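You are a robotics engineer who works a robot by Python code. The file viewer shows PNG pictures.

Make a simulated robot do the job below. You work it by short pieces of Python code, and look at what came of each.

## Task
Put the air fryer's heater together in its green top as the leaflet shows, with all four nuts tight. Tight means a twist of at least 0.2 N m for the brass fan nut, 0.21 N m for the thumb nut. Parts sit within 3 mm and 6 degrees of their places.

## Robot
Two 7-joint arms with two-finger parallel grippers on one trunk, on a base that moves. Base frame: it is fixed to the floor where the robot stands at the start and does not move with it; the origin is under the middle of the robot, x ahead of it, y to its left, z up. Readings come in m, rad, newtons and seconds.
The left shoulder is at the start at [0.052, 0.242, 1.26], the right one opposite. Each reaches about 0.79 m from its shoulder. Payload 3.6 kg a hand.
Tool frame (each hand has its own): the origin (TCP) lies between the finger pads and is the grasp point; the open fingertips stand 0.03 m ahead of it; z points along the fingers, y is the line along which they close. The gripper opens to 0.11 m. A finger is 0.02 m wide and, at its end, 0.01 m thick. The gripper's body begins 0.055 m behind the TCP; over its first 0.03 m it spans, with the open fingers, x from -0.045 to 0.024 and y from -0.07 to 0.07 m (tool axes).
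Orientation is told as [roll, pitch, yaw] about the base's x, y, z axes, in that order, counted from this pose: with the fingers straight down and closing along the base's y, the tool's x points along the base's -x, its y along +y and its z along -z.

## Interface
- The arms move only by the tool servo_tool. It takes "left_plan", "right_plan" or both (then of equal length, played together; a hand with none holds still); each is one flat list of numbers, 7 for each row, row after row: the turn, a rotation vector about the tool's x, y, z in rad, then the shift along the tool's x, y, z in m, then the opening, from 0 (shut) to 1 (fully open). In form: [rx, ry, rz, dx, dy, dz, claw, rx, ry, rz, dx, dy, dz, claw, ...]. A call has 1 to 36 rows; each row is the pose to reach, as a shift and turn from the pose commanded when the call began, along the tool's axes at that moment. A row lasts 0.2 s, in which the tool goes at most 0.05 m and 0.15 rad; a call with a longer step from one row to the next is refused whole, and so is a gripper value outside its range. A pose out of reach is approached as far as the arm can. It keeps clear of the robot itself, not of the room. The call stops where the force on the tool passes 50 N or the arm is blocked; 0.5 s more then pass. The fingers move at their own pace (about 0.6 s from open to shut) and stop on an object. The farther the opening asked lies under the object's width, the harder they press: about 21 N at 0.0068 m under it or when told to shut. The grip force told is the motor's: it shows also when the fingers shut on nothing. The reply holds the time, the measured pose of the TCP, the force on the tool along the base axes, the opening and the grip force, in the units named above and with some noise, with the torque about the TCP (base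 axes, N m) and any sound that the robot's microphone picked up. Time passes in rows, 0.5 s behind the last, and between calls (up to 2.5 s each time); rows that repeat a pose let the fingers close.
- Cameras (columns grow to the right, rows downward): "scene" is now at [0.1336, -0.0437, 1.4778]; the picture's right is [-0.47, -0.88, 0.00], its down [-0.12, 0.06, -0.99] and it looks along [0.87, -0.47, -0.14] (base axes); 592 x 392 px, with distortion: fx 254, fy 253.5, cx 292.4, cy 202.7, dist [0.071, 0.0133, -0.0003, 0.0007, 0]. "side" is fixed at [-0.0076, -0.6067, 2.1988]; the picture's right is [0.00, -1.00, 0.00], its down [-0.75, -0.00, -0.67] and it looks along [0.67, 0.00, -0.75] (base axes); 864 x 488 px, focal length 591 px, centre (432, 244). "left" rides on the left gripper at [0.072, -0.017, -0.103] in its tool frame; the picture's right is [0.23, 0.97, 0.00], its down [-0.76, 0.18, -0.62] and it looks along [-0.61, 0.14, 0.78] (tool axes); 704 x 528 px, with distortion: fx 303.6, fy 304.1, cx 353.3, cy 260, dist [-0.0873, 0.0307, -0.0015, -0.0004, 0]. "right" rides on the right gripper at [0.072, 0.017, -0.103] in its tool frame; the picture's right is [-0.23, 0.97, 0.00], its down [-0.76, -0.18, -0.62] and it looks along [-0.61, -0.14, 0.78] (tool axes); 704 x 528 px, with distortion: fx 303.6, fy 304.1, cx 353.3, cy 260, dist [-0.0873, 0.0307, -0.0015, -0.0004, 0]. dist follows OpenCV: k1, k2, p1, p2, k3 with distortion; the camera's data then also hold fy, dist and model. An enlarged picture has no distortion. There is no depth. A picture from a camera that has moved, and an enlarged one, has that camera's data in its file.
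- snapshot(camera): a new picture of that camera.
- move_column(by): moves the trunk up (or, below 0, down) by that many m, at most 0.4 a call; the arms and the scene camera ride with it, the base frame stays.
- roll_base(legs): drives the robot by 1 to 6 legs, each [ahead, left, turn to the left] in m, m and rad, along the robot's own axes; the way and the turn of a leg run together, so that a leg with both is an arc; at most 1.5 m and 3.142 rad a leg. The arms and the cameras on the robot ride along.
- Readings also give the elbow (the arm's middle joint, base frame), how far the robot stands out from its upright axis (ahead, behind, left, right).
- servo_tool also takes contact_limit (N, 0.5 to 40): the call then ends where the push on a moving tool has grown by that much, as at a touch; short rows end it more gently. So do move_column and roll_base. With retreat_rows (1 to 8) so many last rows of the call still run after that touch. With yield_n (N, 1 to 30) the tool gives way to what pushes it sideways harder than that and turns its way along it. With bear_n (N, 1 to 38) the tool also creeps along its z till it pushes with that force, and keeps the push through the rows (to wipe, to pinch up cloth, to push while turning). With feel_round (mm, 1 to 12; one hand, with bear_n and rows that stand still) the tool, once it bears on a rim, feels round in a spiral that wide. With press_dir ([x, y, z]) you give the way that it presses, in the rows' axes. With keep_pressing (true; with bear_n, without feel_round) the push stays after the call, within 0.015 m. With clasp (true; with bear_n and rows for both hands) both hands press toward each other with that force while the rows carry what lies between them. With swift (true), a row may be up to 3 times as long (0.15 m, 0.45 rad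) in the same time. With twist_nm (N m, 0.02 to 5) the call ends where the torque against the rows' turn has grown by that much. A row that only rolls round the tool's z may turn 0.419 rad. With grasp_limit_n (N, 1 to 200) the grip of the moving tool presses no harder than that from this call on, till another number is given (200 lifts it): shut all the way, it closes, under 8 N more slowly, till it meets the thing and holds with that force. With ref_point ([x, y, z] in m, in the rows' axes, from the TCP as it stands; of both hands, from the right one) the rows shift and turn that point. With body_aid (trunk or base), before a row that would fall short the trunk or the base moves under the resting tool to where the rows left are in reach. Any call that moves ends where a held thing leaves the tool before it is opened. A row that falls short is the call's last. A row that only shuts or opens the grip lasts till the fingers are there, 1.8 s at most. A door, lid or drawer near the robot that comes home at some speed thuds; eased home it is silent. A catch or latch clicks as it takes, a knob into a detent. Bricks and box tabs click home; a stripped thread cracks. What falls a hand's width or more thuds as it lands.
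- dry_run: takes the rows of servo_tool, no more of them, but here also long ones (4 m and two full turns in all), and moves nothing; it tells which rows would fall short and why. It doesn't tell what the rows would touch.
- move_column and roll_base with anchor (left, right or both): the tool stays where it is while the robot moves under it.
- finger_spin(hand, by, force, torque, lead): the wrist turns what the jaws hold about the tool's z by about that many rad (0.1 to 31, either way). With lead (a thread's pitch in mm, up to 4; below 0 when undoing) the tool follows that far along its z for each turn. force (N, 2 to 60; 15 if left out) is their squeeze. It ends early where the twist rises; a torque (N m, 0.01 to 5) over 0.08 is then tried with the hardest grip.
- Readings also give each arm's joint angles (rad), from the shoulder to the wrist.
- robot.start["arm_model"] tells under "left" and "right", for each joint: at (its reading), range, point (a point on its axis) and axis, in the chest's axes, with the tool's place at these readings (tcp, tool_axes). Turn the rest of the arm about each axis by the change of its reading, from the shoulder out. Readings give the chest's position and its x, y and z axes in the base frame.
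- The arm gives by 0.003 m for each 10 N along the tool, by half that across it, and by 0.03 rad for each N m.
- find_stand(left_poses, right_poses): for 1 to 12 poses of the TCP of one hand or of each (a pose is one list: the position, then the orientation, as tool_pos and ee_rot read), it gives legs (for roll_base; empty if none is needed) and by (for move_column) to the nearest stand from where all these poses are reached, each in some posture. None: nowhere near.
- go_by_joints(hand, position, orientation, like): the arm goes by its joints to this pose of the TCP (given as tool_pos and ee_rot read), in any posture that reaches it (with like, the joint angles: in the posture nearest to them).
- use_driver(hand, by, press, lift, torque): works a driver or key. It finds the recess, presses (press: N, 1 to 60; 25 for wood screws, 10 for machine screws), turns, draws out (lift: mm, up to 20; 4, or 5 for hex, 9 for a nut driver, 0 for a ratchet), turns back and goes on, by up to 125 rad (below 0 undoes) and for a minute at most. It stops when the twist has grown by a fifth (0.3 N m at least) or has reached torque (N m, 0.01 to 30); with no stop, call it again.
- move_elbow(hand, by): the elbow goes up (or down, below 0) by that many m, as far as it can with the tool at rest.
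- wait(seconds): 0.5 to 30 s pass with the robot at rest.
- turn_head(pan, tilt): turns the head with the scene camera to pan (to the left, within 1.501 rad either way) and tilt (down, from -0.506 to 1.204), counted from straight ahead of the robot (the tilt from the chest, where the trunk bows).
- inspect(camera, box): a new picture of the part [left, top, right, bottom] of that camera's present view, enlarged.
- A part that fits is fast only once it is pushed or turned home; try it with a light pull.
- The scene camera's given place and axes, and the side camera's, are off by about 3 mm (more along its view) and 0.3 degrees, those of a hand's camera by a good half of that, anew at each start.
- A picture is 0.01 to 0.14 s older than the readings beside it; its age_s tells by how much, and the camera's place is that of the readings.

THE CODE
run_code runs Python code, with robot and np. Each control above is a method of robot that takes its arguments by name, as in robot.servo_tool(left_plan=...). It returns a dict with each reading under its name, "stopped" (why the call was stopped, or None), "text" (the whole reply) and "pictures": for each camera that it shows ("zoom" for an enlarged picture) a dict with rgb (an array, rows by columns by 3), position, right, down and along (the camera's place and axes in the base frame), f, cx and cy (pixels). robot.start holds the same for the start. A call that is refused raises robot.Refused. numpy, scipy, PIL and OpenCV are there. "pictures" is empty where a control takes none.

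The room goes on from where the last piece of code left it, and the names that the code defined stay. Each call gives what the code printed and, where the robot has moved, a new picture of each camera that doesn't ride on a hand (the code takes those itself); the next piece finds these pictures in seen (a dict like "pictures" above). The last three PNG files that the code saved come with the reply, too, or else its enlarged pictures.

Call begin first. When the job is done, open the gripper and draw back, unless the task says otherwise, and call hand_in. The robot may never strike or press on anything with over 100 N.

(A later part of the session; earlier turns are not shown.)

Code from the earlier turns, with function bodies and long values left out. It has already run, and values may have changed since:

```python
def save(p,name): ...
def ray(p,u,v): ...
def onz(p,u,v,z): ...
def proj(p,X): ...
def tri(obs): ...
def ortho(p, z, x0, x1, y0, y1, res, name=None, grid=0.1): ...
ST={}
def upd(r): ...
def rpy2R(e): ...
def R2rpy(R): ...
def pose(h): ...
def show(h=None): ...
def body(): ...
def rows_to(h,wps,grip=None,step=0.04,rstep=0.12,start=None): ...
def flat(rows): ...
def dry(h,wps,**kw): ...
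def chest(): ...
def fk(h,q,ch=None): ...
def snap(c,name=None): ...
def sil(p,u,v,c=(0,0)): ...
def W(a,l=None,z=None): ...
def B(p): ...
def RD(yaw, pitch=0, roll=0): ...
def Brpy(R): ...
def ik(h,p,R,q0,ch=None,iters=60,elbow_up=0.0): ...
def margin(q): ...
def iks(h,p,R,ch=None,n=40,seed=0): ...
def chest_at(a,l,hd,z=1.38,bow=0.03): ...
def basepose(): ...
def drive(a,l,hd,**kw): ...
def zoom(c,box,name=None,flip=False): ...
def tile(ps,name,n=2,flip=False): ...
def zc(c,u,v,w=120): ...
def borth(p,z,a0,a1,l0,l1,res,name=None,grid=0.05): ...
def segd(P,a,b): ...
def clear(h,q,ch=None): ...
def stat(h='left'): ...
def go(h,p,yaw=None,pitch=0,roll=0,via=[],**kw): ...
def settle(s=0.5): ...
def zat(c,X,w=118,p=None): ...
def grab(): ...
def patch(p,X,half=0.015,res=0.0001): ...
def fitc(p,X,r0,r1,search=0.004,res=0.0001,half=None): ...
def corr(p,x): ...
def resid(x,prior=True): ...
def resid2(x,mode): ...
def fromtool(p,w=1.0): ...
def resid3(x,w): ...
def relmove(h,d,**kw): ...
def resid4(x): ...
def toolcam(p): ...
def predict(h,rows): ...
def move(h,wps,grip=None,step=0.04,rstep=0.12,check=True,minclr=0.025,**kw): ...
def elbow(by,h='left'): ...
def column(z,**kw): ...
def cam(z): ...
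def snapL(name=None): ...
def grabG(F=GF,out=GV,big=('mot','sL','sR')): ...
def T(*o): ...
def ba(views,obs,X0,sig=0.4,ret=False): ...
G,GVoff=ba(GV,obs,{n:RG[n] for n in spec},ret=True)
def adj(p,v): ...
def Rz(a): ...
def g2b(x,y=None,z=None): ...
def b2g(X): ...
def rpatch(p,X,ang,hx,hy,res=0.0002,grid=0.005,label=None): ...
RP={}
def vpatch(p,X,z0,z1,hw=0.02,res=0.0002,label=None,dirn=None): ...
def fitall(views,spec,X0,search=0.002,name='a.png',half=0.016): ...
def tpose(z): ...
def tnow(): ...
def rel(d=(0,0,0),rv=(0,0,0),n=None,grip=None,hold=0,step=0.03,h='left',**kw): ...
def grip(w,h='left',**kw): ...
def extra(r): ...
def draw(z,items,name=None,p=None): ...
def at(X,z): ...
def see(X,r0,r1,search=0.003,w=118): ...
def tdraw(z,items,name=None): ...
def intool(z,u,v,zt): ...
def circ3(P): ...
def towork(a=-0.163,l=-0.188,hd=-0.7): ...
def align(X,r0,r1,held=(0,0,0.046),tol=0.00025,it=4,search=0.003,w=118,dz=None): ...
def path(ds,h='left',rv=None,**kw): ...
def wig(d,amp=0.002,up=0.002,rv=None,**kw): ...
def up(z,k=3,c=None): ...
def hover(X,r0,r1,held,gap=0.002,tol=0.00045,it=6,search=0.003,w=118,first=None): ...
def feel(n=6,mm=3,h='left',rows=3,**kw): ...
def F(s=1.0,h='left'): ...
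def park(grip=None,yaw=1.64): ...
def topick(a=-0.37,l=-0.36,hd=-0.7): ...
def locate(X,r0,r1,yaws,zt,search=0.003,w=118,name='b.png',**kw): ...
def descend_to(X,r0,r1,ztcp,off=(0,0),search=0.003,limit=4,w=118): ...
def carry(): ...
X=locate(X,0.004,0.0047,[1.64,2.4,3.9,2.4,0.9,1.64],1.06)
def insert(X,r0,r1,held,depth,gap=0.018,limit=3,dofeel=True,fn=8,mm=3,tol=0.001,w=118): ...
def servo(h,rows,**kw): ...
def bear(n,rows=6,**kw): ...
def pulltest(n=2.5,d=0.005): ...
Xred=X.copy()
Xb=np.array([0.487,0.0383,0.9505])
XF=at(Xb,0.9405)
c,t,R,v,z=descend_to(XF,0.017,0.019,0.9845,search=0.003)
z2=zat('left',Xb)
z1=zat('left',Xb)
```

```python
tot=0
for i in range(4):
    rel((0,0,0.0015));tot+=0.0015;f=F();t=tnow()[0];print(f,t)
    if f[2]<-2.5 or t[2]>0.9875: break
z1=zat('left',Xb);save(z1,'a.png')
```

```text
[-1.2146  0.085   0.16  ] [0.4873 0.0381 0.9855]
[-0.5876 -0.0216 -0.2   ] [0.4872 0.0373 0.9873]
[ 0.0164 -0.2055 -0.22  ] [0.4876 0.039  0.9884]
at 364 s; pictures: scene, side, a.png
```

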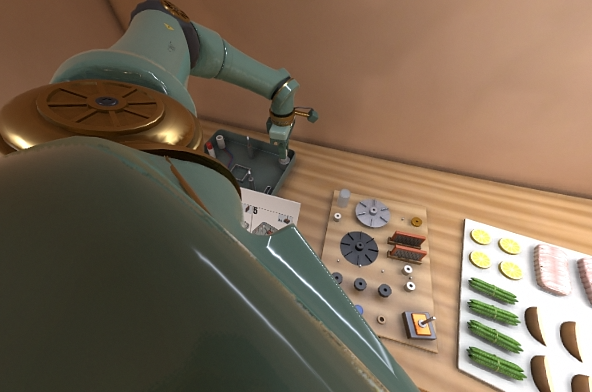

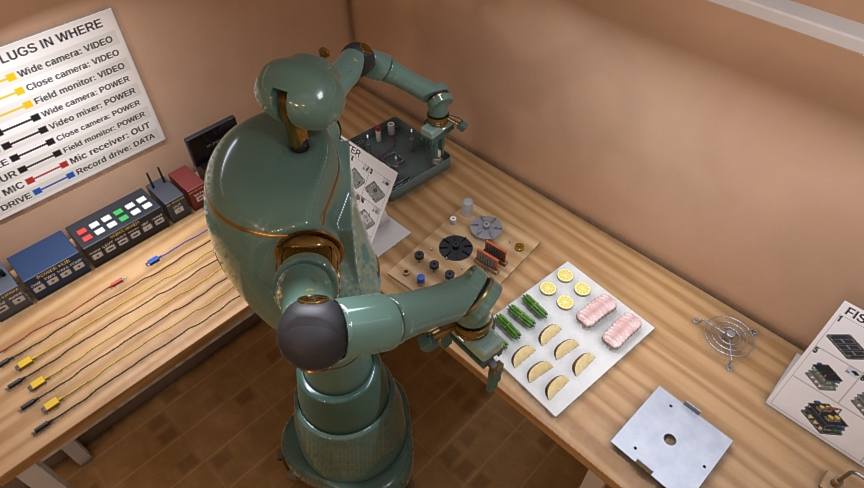

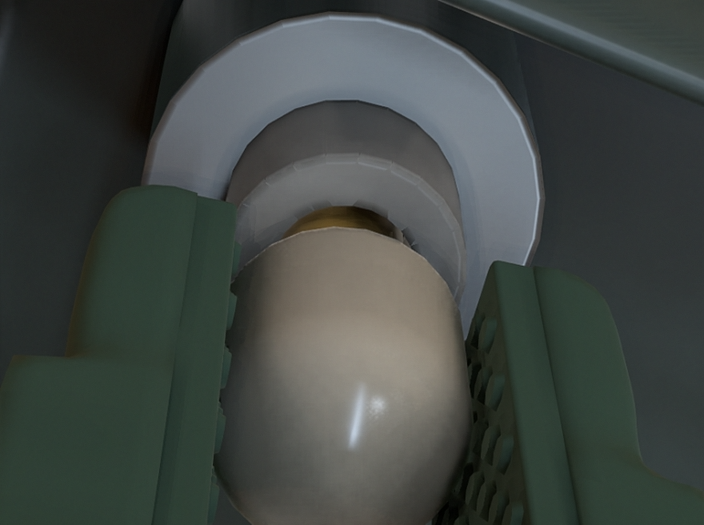

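```python
grip(0,grasp_limit_n=20)
bear(8,8);bear(14,8);print(ST['left_moment'])
bear(5,5)
rows=[[0,0,0.1*i,0,0,0,0] for i in range(1,9)]
r=servo('left',rows,bear_n=5,twist_nm=0.06);print(extra(r));stat();print(ST['left_moment'],tnow()[0])
z1=zat('left',Xb);save(z1,'a.png')
```

```text
>> heard: snap
bear 8 [-0.0551  1.2744  6.28  ] [0.4866 0.0381 0.9851]
bear 14 [-0.2791  2.277  13.32  ] [0.4866 0.038  0.985 ]
[0.09, -0.01, 0.0]
bear 5 [-0.3164  1.2876  6.75  ] [0.4866 0.0381 0.9849]
STOPPED: stopped in row 2 (left hand): the torque grew by the amount asked; the commanded pose is now the measured one
["left joints allow a turn about the tool's z of: [1.745, -4.189]", 'stopped in row 2 (left hand): the torque grew by the amount asked; the commanded pose is now the measured one']
left B [0.4855 0.038  0.9855] rpy [ 0.003 -0.001  1.628] F [-0.3  0.3  0.4] w 0.0194 gf 21.5 q [ 1.31  1.29 -1.97  1.23 -1.68  1.06 -1.21] clr [0.128 0.139 0.198 0.269] chz 1.3919
[0.04, 0.0, -0.04] [0.487  0.0378 0.9852]
at 370 s; pictures: scene, side, a.png
```

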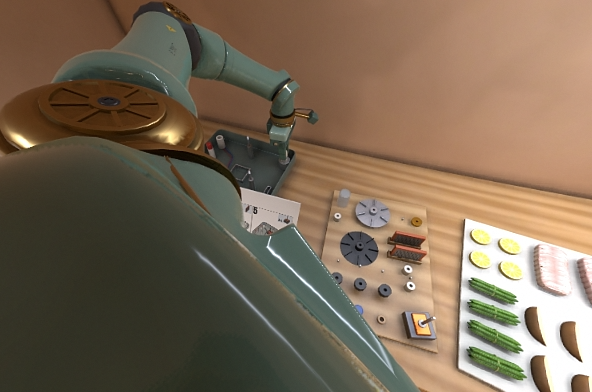

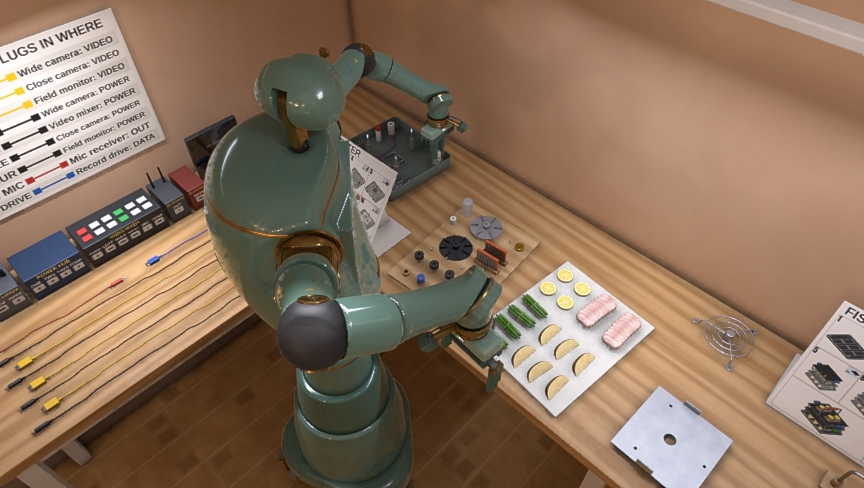

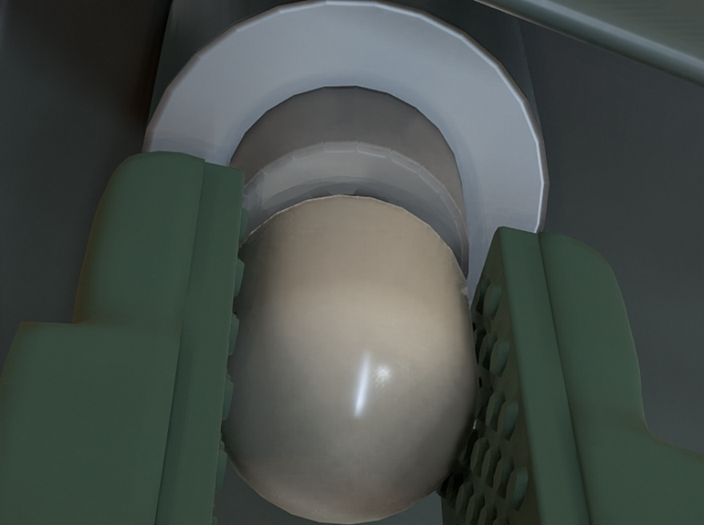

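```python
grip(0.036);rel((0,0,0.06),n=4)
park(0.037/0.11);column(1.46,anchor='left');topick();stat()
X=RP['blue']+[0,0,0.001]
go('left',at(X,1.06),1.64)
X=locate(X,0.0104,0.0114,[0.5,1.7,3.2,1.64],1.04,minclr=0.015)
c,t,R,v,z=descend_to(X,0.0104,0.0114,X[2]+0.0155)
r=grip(0,grasp_limit_n=20);settle(1.0);stat()
c,r,t,R,v,z2=see(X,0.0104,0.0114);print('gripped',(R.T@(c-t)*1000).round(2),t);tg=t.copy()
r=rel((0,0,0.03),n=10,contact_limit=8);settle();stat()
z3=zat('left',at(X,0.945));tile([z,z2,z3],'a.png',2)
```

```text
drive None [-0.3673 -0.3579 -0.688 ]
left B [ 0.1963 -0.3213  1.1501] rpy [ 0.002 -0.002  1.643] F [-0.9 -0.3 -0.1] w 0.0366 gf 0.0 q [ 1.98  1.   -2.52  1.76 -1.74  1.11 -0.5 ] clr [0.282 0.201 0.13  0.262] chz 1.4586
ba rms 0.01 bad []
locate [ 0.0966 -0.2684  0.9404] [-0.7425 -0.0413 -0.7602]
at grasp: in tool [-0.96  0.37 16.66] r 10.89 t [ 0.0974 -0.2692  0.957 ]
left B [ 0.0966 -0.2686  0.9572] rpy [ 0.    -0.006  1.64 ] F [-0.6  0.  -0.6] w 0.0202 gf 21.3 q [ 1.02  1.07 -1.95  1.73 -2.36  0.94 -0.13] clr [0.147 0.075 0.079 0.2  ] chz 1.4583
gripped [-1.67  0.53 16.32] [ 0.0976 -0.2694  0.9567]
left B [ 0.0957 -0.2676  0.9863] rpy [ 0.001 -0.005  1.641] F [ 0.4 -0.  -0.1] w 0.0202 gf 21.1 q [ 1.08  1.13 -1.94  1.83 -2.37  1.02 -0.15] clr [0.163 0.084 0.079 0.201] chz 1.4583
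at 404 s; pictures: scene, side, b.png, a.png
```

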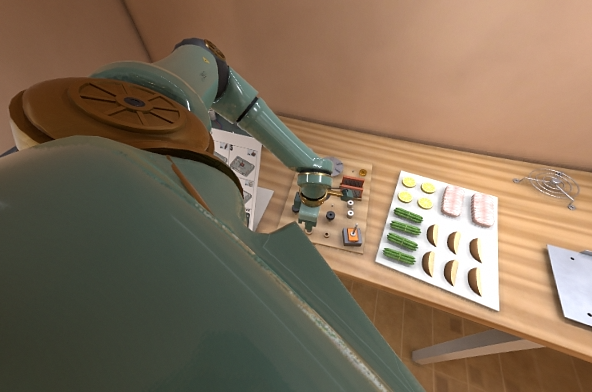

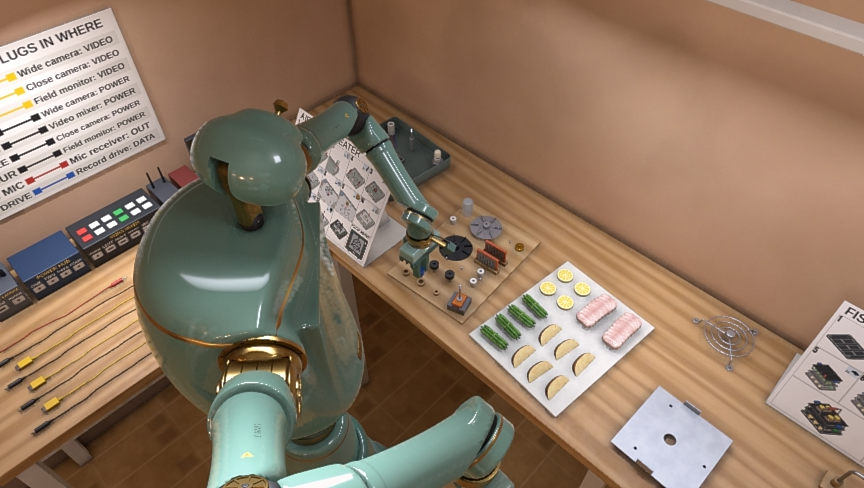

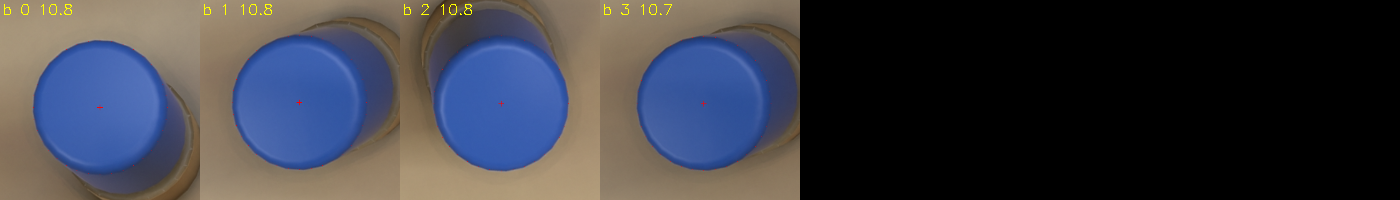

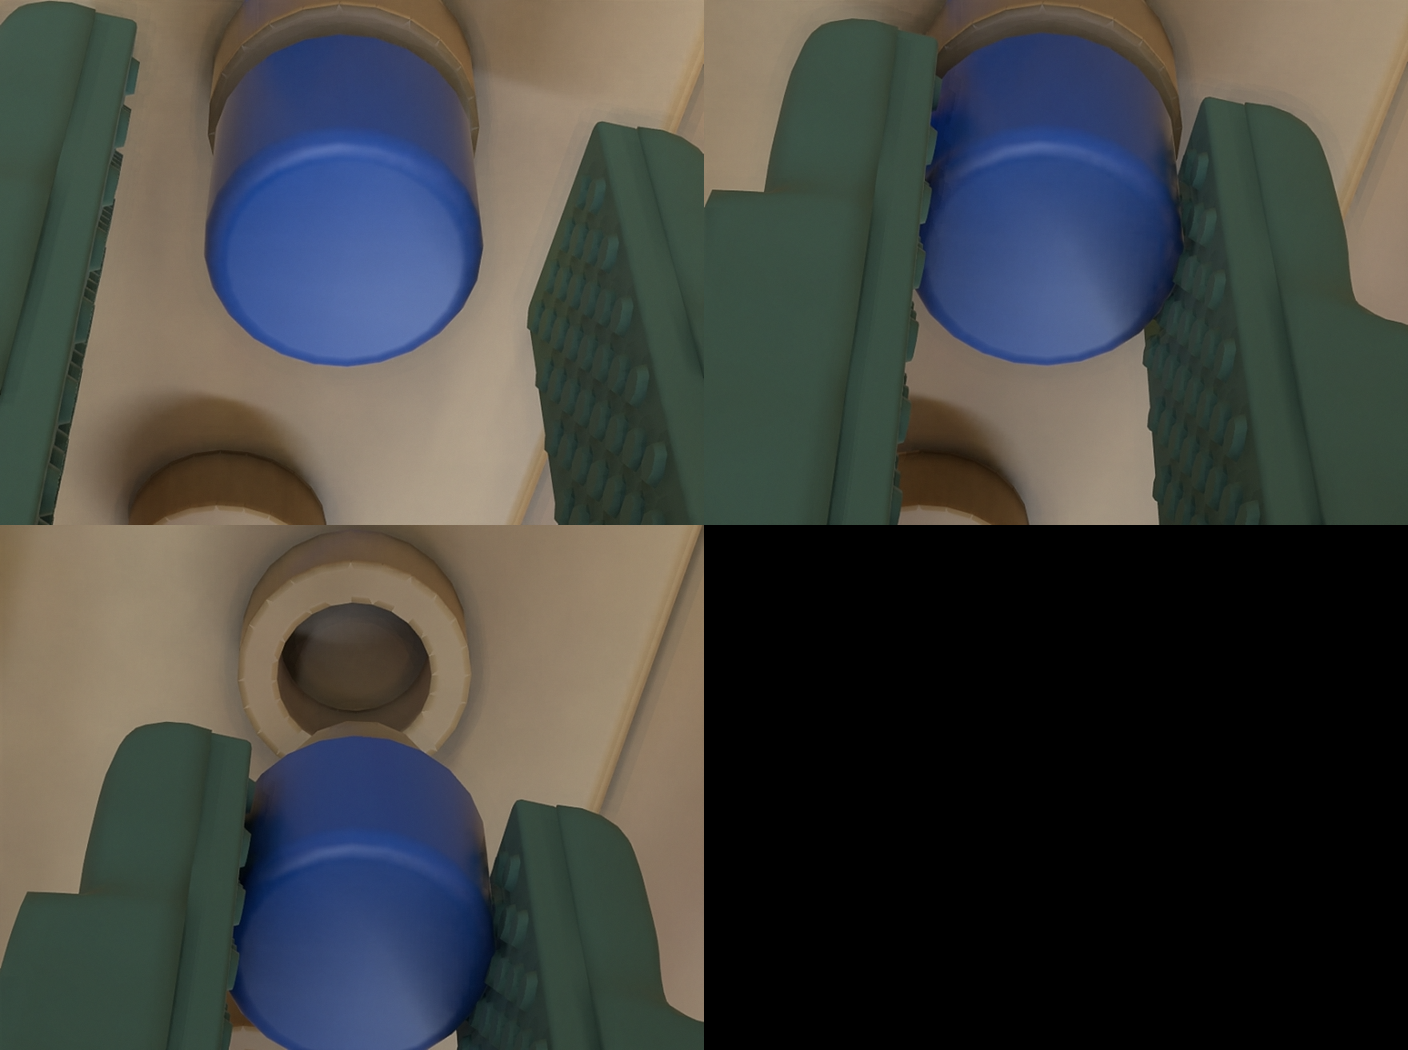

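```python
for zt in [0.042,0.043,0.044]:
    print(zt,circ3([intool(z3,u,v-525,zt) for u,v in [(298,746),(320,728),(349,721),(379,723),(405,735),(418,748)]]))
carry();towork(-0.158,-0.18);stat()
column(1.335,anchor='left');elbow(0.08);stat();body()
X=G['blue']+[0.0004,0.0012,-0.0013]
rows=rows_to('left',[(W(at(X,1.08)),RD(1.64)),(W(at(X,0.982)),None)])
print(robot.dry_run(left_plan=flat(rows))['text'],predict('left',rows))
```

```text
0.042 (array([-0.0002,  0.0002]), np.float64(0.006814436396417652))
0.043 (array([-0.0007,  0.0004]), np.float64(0.0068615225592253744))
0.044 (array([-0.0012,  0.0005]), np.float64(0.006908608722033123))
drive None [-0.1778 -0.2022 -0.697 ]
drive None [-0.157  -0.1754 -0.701 ]
left B [ 0.4228 -0.1685  1.1499] rpy [0.002 0.003 1.631] F [-0.1  0.  -0.9] w 0.0202 gf 20.8 q [ 1.52  1.08 -1.85  1.64 -2.05  1.47 -0.66] clr [0.207 0.226 0.171 0.258] chz 1.4529
left B [ 0.4234 -0.1679  1.1495] rpy [0.002 0.001 1.631] F [ 0.1 -0.3  0.2] w 0.0202 gf 21.5 q [ 2.33  0.99 -2.53  1.77 -1.65  1.41 -0.68] clr [0.144 0.224 0.17  0.257] chz 1.3366
base [0.883, -0.3295, -1.463] chest [0.884, -0.347, 1.3366] [0.1119, -0.9926, -0.047] travel [-0.449, 0.314] out [0.529, 0.324, 0.571, 0.557] t 414.4
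every row is in reach (array([0.0456, 0.0456, 0.1712, 0.2418]), array([ 1.5312,  1.4028, -2.5456,  0.6408, -0.9403,  1.1837, -2.1803]))
at 414 s; pictures: scene, side
```

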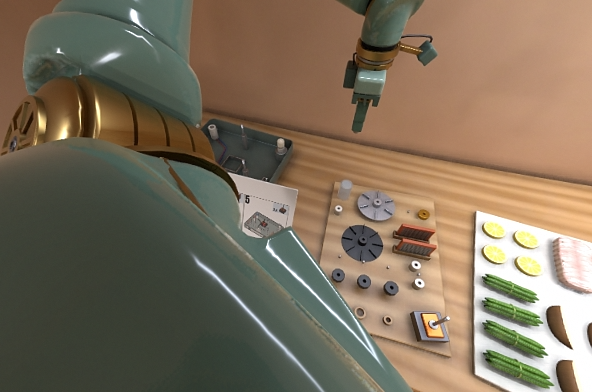

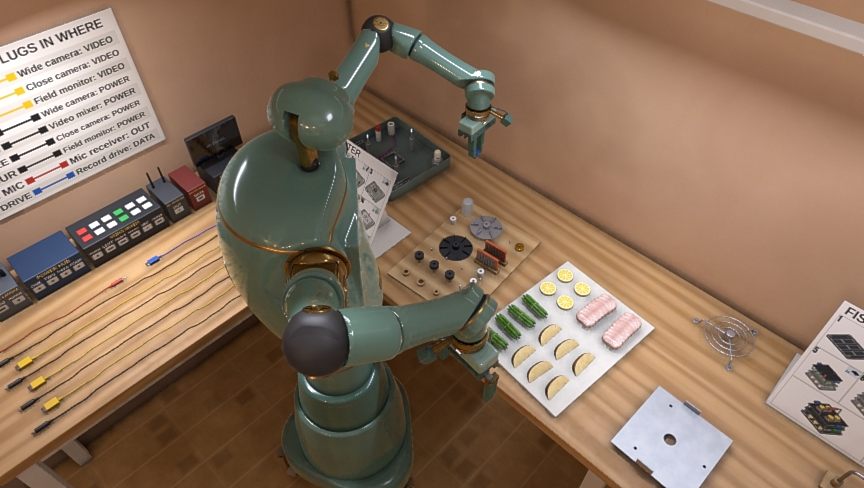

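```python
HB=np.array([-0.0008,0.0002,0.0433])
go('left',(0.47,0.05,1.11),1.64);stat();elbow(0.05);stat()
go('left',(0.50,0.18,1.08),1.64);stat();elbow(0.05);stat()
go('left',at(X,1.06),1.64);stat();elbow(0.05);stat()
z0,sunk=insert(X,0.007,0.0078,HB,0.010);stat()
```

```text
left B [0.4706 0.0497 1.1105] rpy [0.003 0.003 1.638] F [0.1 0.2 0.3] w 0.0202 gf 20.8 q [ 2.31  1.64 -2.34  1.64 -2.19  1.82 -1.36] clr [0.092 0.098 0.206 0.263] chz 1.3395
left B [0.4717 0.0484 1.1114] rpy [0.    0.003 1.64 ] F [-0.  -0.6 -0.5] w 0.0202 gf 21.2 q [ 0.24  1.7  -0.44  1.64 -1.92  1.57 -1.25] clr [0.124 0.145 0.207 0.264] chz 1.3379
left B [0.498  0.1807 1.078 ] rpy [0.002 0.005 1.64 ] F [ 0.1 -0.4  0. ] w 0.0202 gf 21.2 q [ 0.28  1.76 -0.77  1.28 -1.58  1.34 -1.65] clr [0.13  0.15  0.226 0.287] chz 1.338
left B [0.4984 0.1804 1.0783] rpy [0.    0.003 1.64 ] F [-0.1  1.1  0. ] w 0.0202 gf 21.1 q [-0.26  1.96 -0.59  1.28 -1.08  1.07 -1.72] clr [0.149 0.195 0.228 0.289] chz 1.34
left B [0.5057 0.2837 1.0593] rpy [-0.002 -0.001  1.639] F [-0.1 -0.8 -0.5] w 0.0202 gf 21.3 q [-0.33  1.75 -0.5   0.85 -1.14  1.27 -2.1 ] clr [0.122 0.146 0.232 0.296] chz 1.34
left B [0.5059 0.2832 1.0597] rpy [-0.002 -0.003  1.638] F [0.6 0.1 0.1] w 0.0202 gf 21.1 q [-0.62  1.87 -0.55  0.85 -0.71  1.17 -2.21] clr [0.129 0.167 0.231 0.295] chz 1.3392
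hover [ -0.23  -0.89 -67.19] r 7.29 c [0.506  0.2811 0.9501] tilt [0.0033 0.0033]
hover [ -0.59  -0.48 -18.24] r 7.29 c [0.5072 0.2819 0.9501] tilt [-0.0023  0.0041]
sunk -5.6 mm F [-0.0937 -0.0756  0.13  ] ["left joints allow a turn about the tool's z of: [0.873, -5.236]"]
['left_mean force: [0.02, 0.02, -0.11]', 'left hand out of reach, approached as far as the arm can: row 2, 3 (row 2: joint 1 at its end (1 is at the shoulder); short by 0.0 m and 0.0 rad)', 'right_mean force: [0.07, 0.04, -0.04]', "left joints allow a turn about the tool's z of: [0.873, -5.061]"]
after feel sunk -3.8 mm F [ 0.0398 -0.1141 -0.15  ]
left B [0.5048 0.2813 0.9974] rpy [-0.015 -0.008  1.647] F [-0.3 -0.4  0.2] w 0.0202 gf 21.2 q [-1.16  1.79 -0.04  0.75 -0.7   1.09 -2.18] clr [0.101 0.127 0.217 0.287] chz 1.3391
at 443 s; pictures: scene, side, a.png
```

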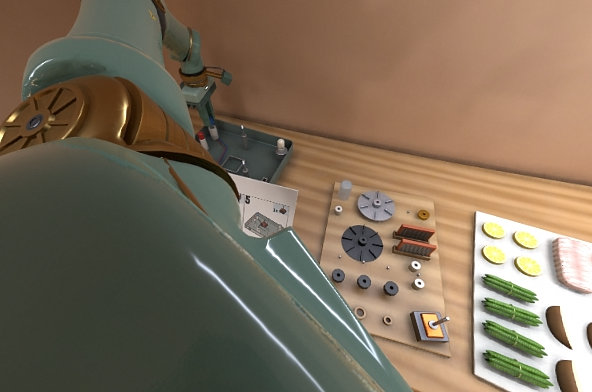

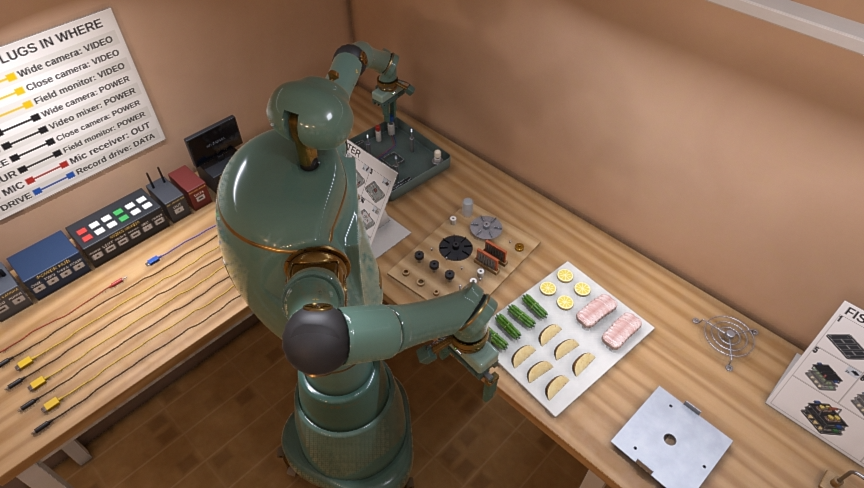

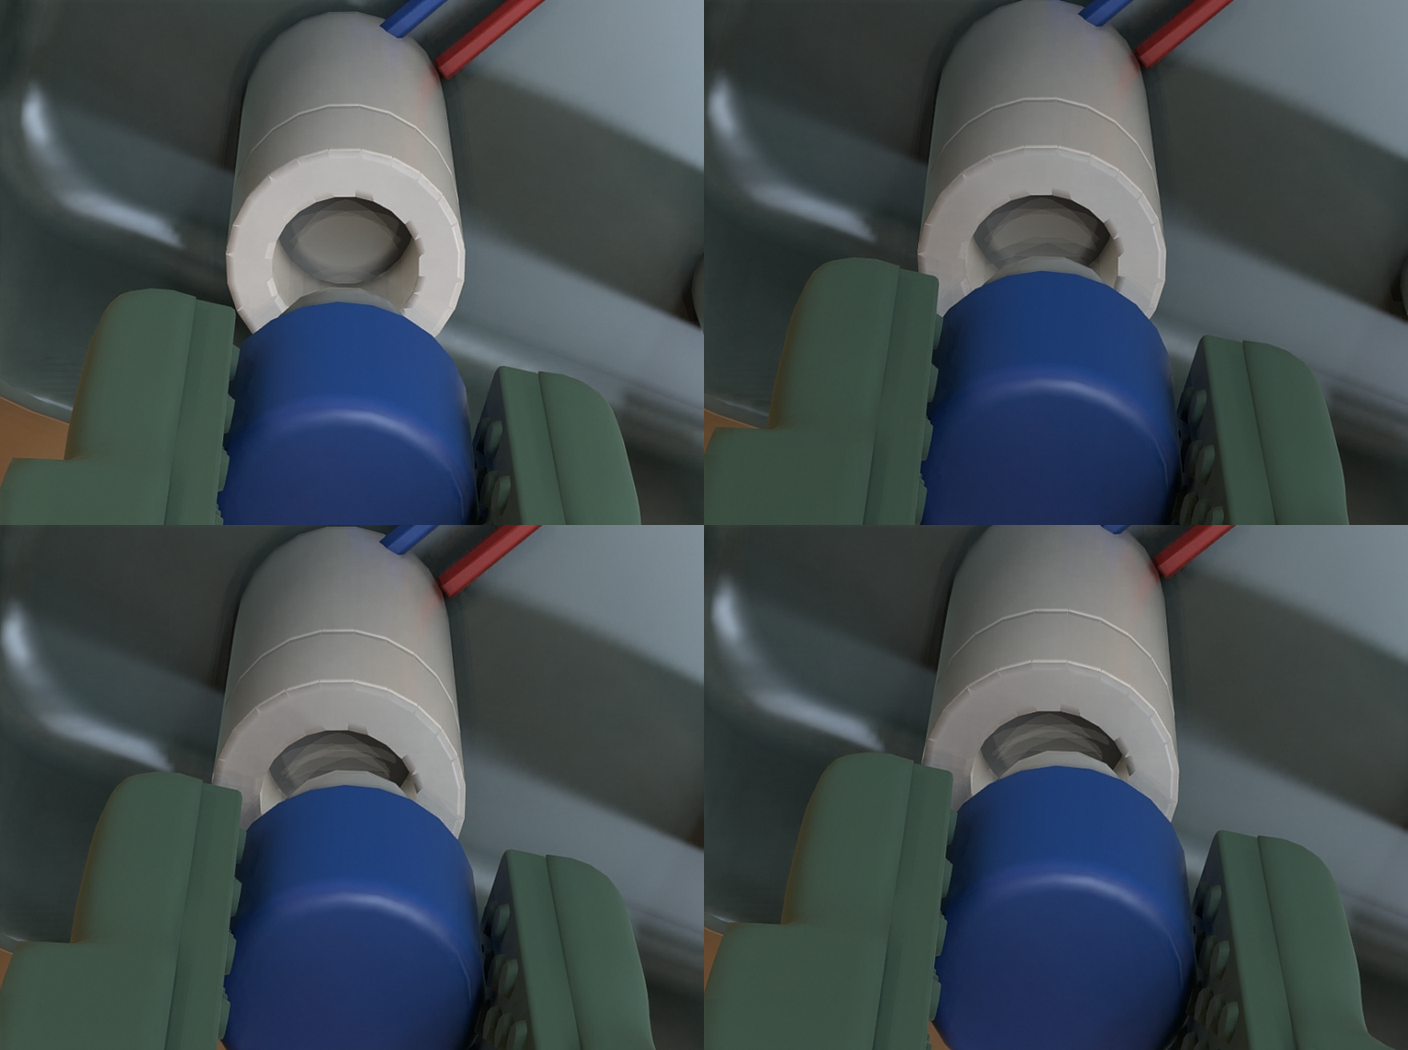

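```python
go('left',at(X,1.025),1.64);stat()
elbow(-0.025);stat()
rows=rows_to('left',[(W(at(X,0.98)),RD(1.64))],step=0.005)
print(robot.dry_run(left_plan=flat(rows))['text'],predict('left',rows))
```

```text
left B [0.5065 0.28   1.0226] rpy [ 0.009 -0.005  1.635] F [-0.9 -0.1  0. ] w 0.0202 gf 20.9 q [-0.96  1.8  -0.18  0.75 -0.78  1.18 -2.2 ] clr [0.11  0.138 0.223 0.296] chz 1.3391
left B [0.5068 0.2801 1.0223] rpy [ 0.01  -0.003  1.638] F [ 0.4 -0.6 -0.2] w 0.0202 gf 20.8 q [-0.89  1.65  0.15  0.76 -1.28  1.3  -2.1 ] clr [0.095 0.111 0.224 0.296] chz 1.3346
left hand would fall short: row 6, 7, 8, 9 (row 6: joint 1 at its end (1 is at the shoulder); short by 0.005 m and 0.0 rad; another posture of the arm reaches the last pose; with body_aid the robot looks for a place from which the rows are in reach) (array([0.0936, 0.113 , 0.2223, 0.2943]), array([-1.1319,  1.8235,  0.0024,  0.6836, -0.5442,  1.1139, -2.2774]))
at 445 s; pictures: scene, side
```

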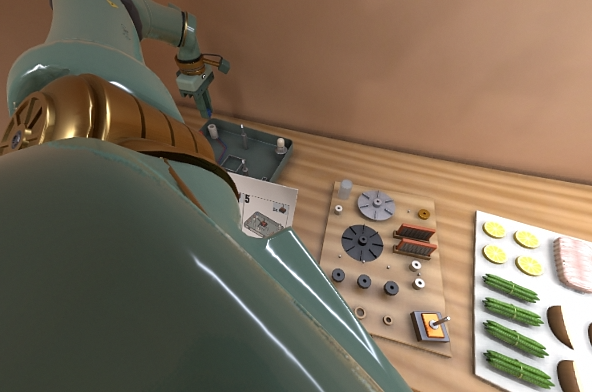

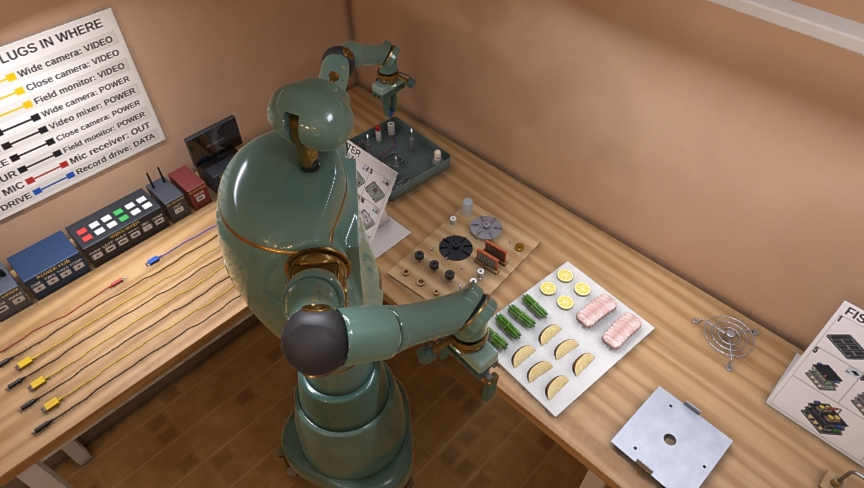

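```python
column(1.30,anchor='left');stat();body()
rows=rows_to('left',[(W(at(X,0.98)),RD(1.64))],step=0.005)
print(robot.dry_run(left_plan=flat(rows))['text'],predict('left',rows))
```

```text
left B [0.5067 0.2798 1.0229] rpy [ 0.008 -0.003  1.635] F [-0.4  0.2 -0.2] w 0.0202 gf 21.0 q [-0.78  1.45  0.65  0.85 -2.    1.65 -2.12] clr [0.04  0.047 0.224 0.297] chz 1.3004
base [0.883, -0.3295, -1.463] chest [0.8842, -0.3544, 1.3004] [0.1117, -0.9916, -0.0649] travel [-0.414, 0.349] out [0.358, 0.324, 0.834, 0.557] t 448.0
every row is in reach (array([0.0398, 0.0468, 0.2157, 0.2874]), array([-0.8172,  1.6258,  0.0982,  0.7718, -1.2831,  1.2768, -2.0962]))
at 448 s; pictures: scene, side
```

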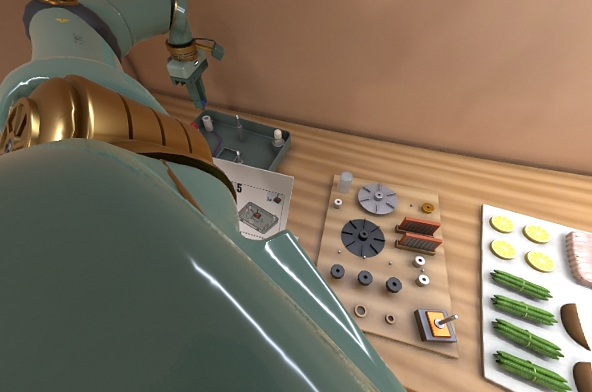

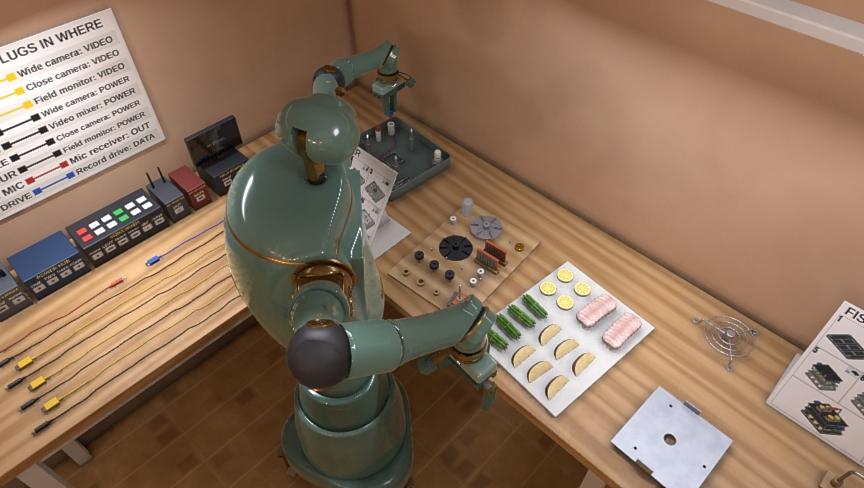

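```python
elbow(0.035);stat()
rows=rows_to('left',[(W(at(X,0.98)),RD(1.64))],step=0.005)
tx=robot.dry_run(left_plan=flat(rows))['text'];print(tx,predict('left',rows))
if 'every row' in tx:
    z0,sunk=insert(X,0.007,0.0078,HB,0.010);stat()
```

```text
left B [0.5066 0.2797 1.0227] rpy [ 0.007 -0.002  1.638] F [1.2 0.3 0. ] w 0.0202 gf 20.9 q [-0.91  1.46  0.73  0.85 -1.94  1.62 -2.1 ] clr [0.044 0.052 0.224 0.297] chz 1.3001
every row is in reach (array([0.0442, 0.0521, 0.2157, 0.2873]), array([-0.9837,  1.5964,  0.3409,  0.7695, -1.3783,  1.3103, -2.0897]))
hover [  0.08  -0.05 -29.68] r 7.29 c [0.5068 0.2809 0.9501] tilt [-0.0073  0.0032]
hover [  0.72  -0.7  -18.59] r 7.32 c [0.5071 0.2815 0.9501] tilt [ 0.0022 -0.0034]
hover [ -0.3    0.49 -19.07] r 7.32 c [0.507  0.2817 0.9501] tilt [ 0.0012 -0.003 ]
STOPPED: stopped in row 16 (left hand): the force on the tool changed by as much as was asked; the commanded pose now l
   >> heard: snap
sunk 11.1 mm F [-1.3247  2.3297  1.54  ] ['heard: snap', "stopped in row 16 (left hand): the force on the tool changed by as much as was asked; the commanded pose now lies on the row's line, as far along as the tool got"]
left B [0.5057 0.2818 0.9827] rpy [0.    0.001 1.636] F [-1.6  3.1  2.2] w 0.0202 gf 20.8 q [-0.96  1.61  0.3   0.77 -1.35  1.3  -2.09] clr [0.057 0.076 0.216 0.287] chz 1.3025
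at 458 s; pictures: scene, side, a.png
```

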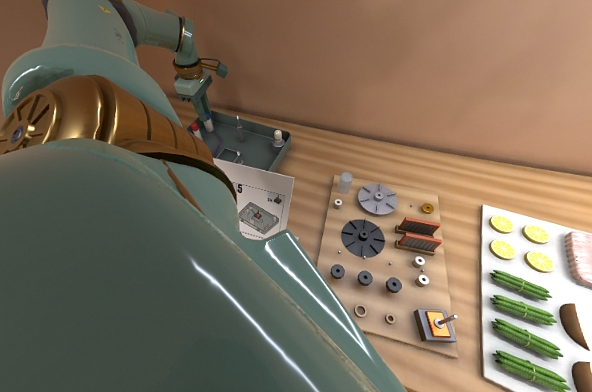

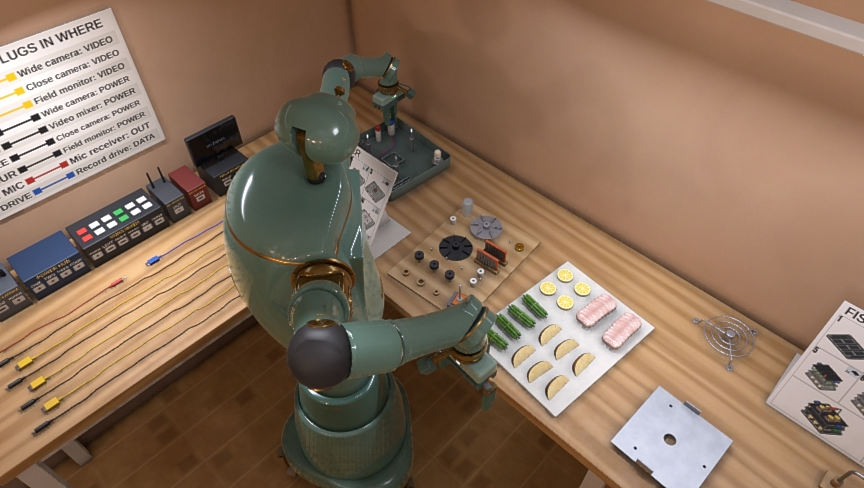

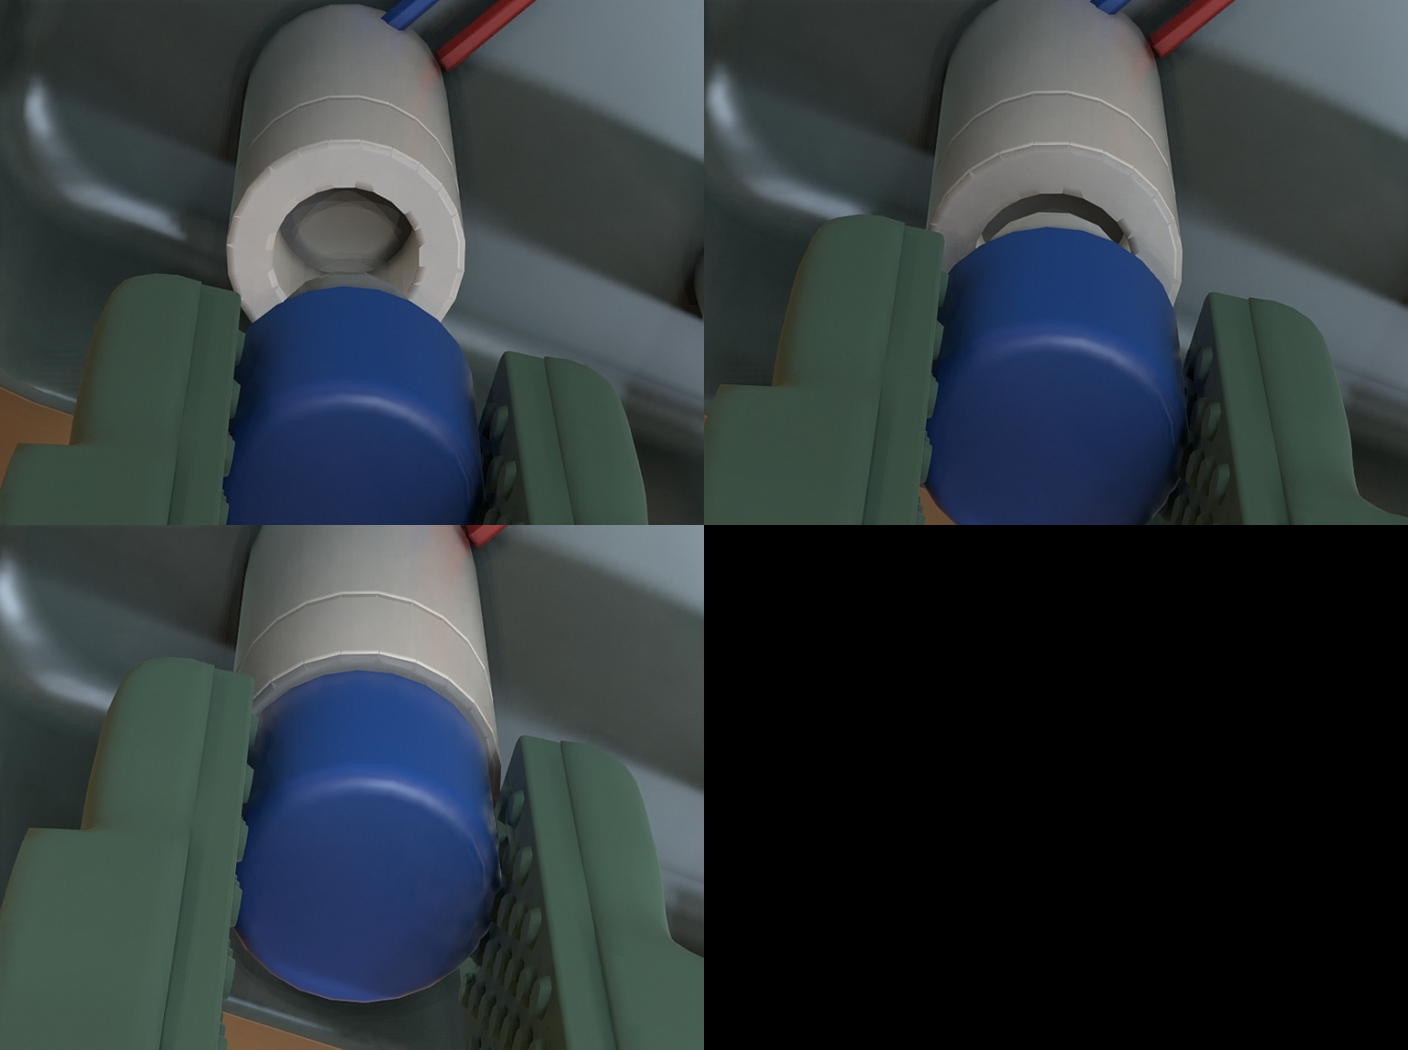

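```python
bear(8,5);grip(0.036);rel((0,0,0.02));stat()
column(1.46);stat();body()
zd=zat('side',at(Xred,0.96),144);save(zd,'a.png')
```

```text
bear 8 [-2.2196  2.7751  6.52  ] [0.5064 0.2809 0.9824]
left B [0.5062 0.2796 0.9997] rpy [-0.001  0.004  1.636] F [-0.8 -0.3 -0.7] w 0.0364 gf 0.2 q [-0.81  1.5   0.45  0.82 -1.72  1.47 -2.07] clr [0.048 0.057 0.218 0.289] chz 1.3026
left B [0.5079 0.2809 1.1552] rpy [0.002 0.002 1.639] F [-0.4 -0.3 -1. ] w 0.0364 gf 0.0 q [-0.99  1.74  0.04  0.73 -1.05  1.26 -2.14] clr [0.227 0.235 0.247 0.308] chz 1.4595
base [0.883, -0.3296, -1.463] chest [0.8827, -0.3346, 1.4595] [0.1119, -0.9937, -0.0109] travel [-0.573, 0.19] out [0.359, 0.324, 0.834, 0.555] t 464.2
at 464 s; pictures: scene, side, a.png
```

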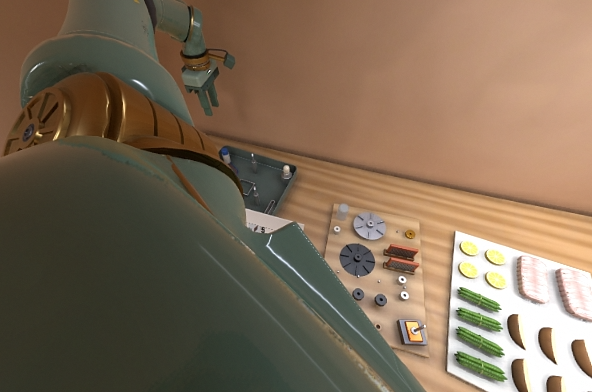

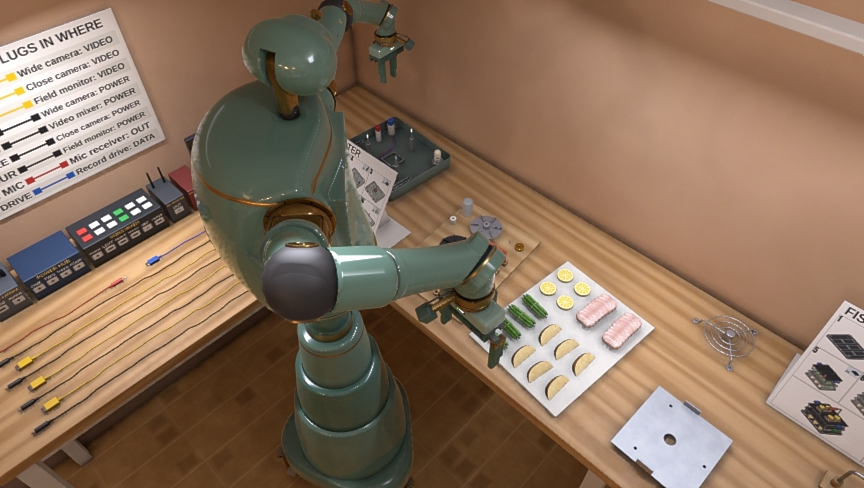

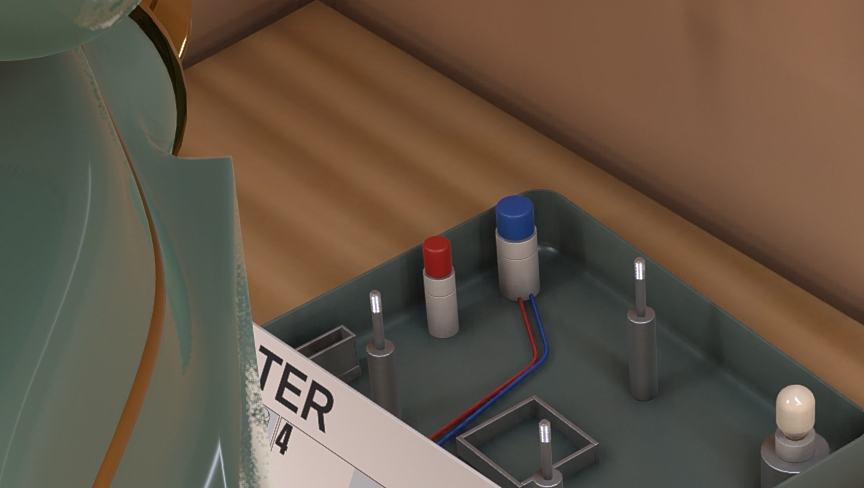

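```python
go('left',(0.44,0.08,1.22),1.64);stat()
def jpath(q1,h='left'):
    q0=np.array(ST[h+'_joint angles']);P=[];m=np.full(4,9.)
    for s_ in np.linspace(0,1,21):
        q=q0+(q1-q0)*s_;P.append(B(fk(h,q)[0]));m=np.minimum(m,clear(h,q))
    P=np.array(P);print('jpath min',P.min(0),'max',P.max(0),'clr',m);return P
def byjoints(P,R,like,h='left'):
    r=upd(robot.go_by_joints(hand=h,position=[float(x) for x in W(P)],orientation=[float(x) for x in R2rpy(R)],like=[float(x) for x in like]));print(r['stopped']);return r
q1,ok=ik('left',W(0.42,0.03,1.22),RD(1.64),[2.0,1.5,-2.3,1.8,-2.1,1.5,-1.1]);print(q1,ok);jpath(q1);
```

```text
left B [0.4375 0.0798 1.2213] rpy [-0.002 -0.004  1.635] F [0.2 0.9 0.2] w 0.0364 gf 0.0 q [-0.32  2.2  -0.56  1.73 -1.04  0.83 -1.31] clr [0.271 0.29  0.179 0.267] chz 1.4608
[ 2.1237  1.6777 -2.2271  1.8373 -2.2057  1.7759 -1.1741] True
jpath min [0.3742 0.0299 1.1824] max [0.4358 0.1535 1.2372] clr [0.2061 0.2019 0.1143 0.2193]
at 466 s; pictures: scene, side
```

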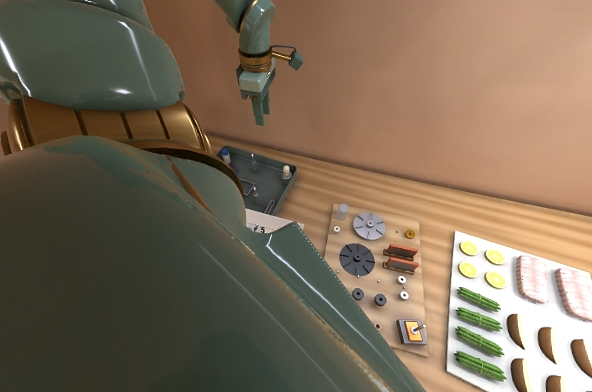

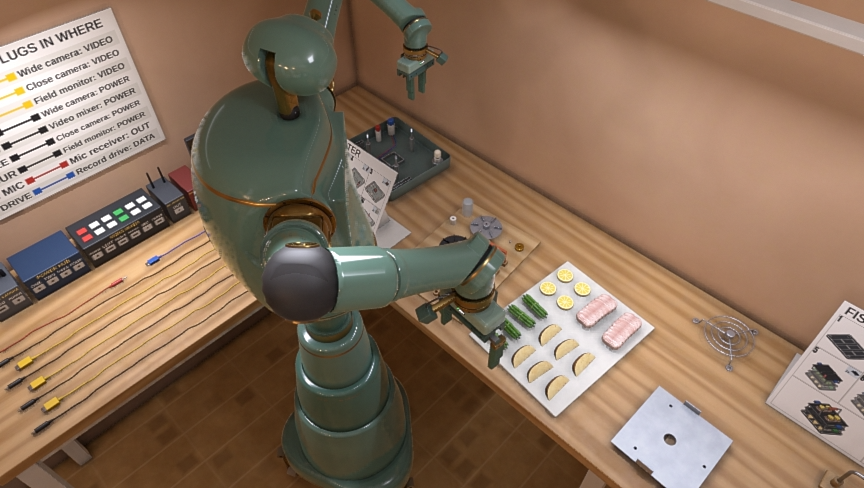

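```python
byjoints((0.42,0.03,1.22),RD(1.64),q1);stat()
go('left',(0.39,-0.20,1.12),1.64,grip=1.0);stat()
BF={'glass':(0.394,-0.176,0.94),'f1':(0.268,-0.36,0.94),'f2':(0.31,-0.358,0.94)}
BV=[]
for P,yaw,pi in [((0.39,-0.20,1.10),1.64,0),((0.38,-0.28,1.10),3.14,0),((0.33,-0.28,1.10),4.4,0),((0.33,-0.30,1.10),2.4,0),((0.28,-0.30,1.08),0.1,-0.35)]:
    try:
        go('left',P,yaw,pi);stat();grabG(BF,BV,big=('glass','f1','f2'))
    except Exception as e: print(e)
tile([d['full'] for d in BV],'a.png',2)
tile([d['glass'] for d in BV if d.get('glass')],'b.png',2)
```

```text
None
left B [0.4196 0.0295 1.2191] rpy [ 0.004 -0.003  1.641] F [ 0.2 -0.8 -0.7] w 0.0364 gf 0.0 q [ 1.68  1.66 -1.82  1.84 -2.15  1.73 -1.14] clr [0.218 0.219 0.163 0.253] chz 1.4587
left B [ 0.3891 -0.2018  1.1221] rpy [0.002 0.006 1.641] F [ 0.2  0.4 -0.3] w 0.1097 gf 0.2 q [ 1.43  0.98 -1.85  1.66 -2.09  1.39 -0.48] clr [0.206 0.196 0.147 0.241] chz 1.464
left B [ 0.3918 -0.1988  1.0999] rpy [-0.007  0.001  1.64 ] F [-0.5 -0.6  0.4] w 0.1097 gf 0.0 q [ 1.38  0.96 -1.85  1.63 -2.11  1.34 -0.47] clr [0.199 0.185 0.145 0.238] chz 1.4628
['full', 'glass']
left B [ 0.3812 -0.2797  1.0997] rpy [0.005 0.001 3.14 ] F [ 0.4 -0.   0.1] w 0.1097 gf 0.1 q [ 1.28  0.75 -1.66  1.47 -2.2   1.49  1.02] clr [0.177 0.178 0.179 0.29 ] chz 1.4606
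['full', 'glass', 'f1', 'f2']
left B [ 0.3279 -0.2806  1.0983] rpy [ 0.004  0.002 -1.879] F [ 1.5 -0.7  0.3] w 0.1097 gf 0.0 q [ 1.11  0.76 -1.46  1.65 -2.43  1.66  2.37] clr [0.152 0.146 0.145 0.166] chz 1.4606
['full', 'f1', 'f2']
left B [ 0.3303 -0.2984  1.1001] rpy [ 0.    -0.001  2.399] F [0.5 0.6 0.5] w 0.1097 gf 0.1 q [ 1.35  0.7  -1.78  1.59 -2.18  1.44  0.48] clr [0.186 0.171 0.159 0.283] chz 1.4609
['full', 'glass', 'f1', 'f2']
left B [ 0.2794 -0.3019  1.0817] rpy [-0.004 -0.352  0.099] F [ 0.2  0.6 -0.8] w 0.1097 gf 0.0 q [ 1.63  0.41 -2.34  1.83 -2.41  1.28 -1.06] clr [0.222 0.149 0.124 0.166] chz 1.4609
['full', 'glass', 'f1', 'f2']
at 490 s; pictures: scene, side, a.png, b.png
```

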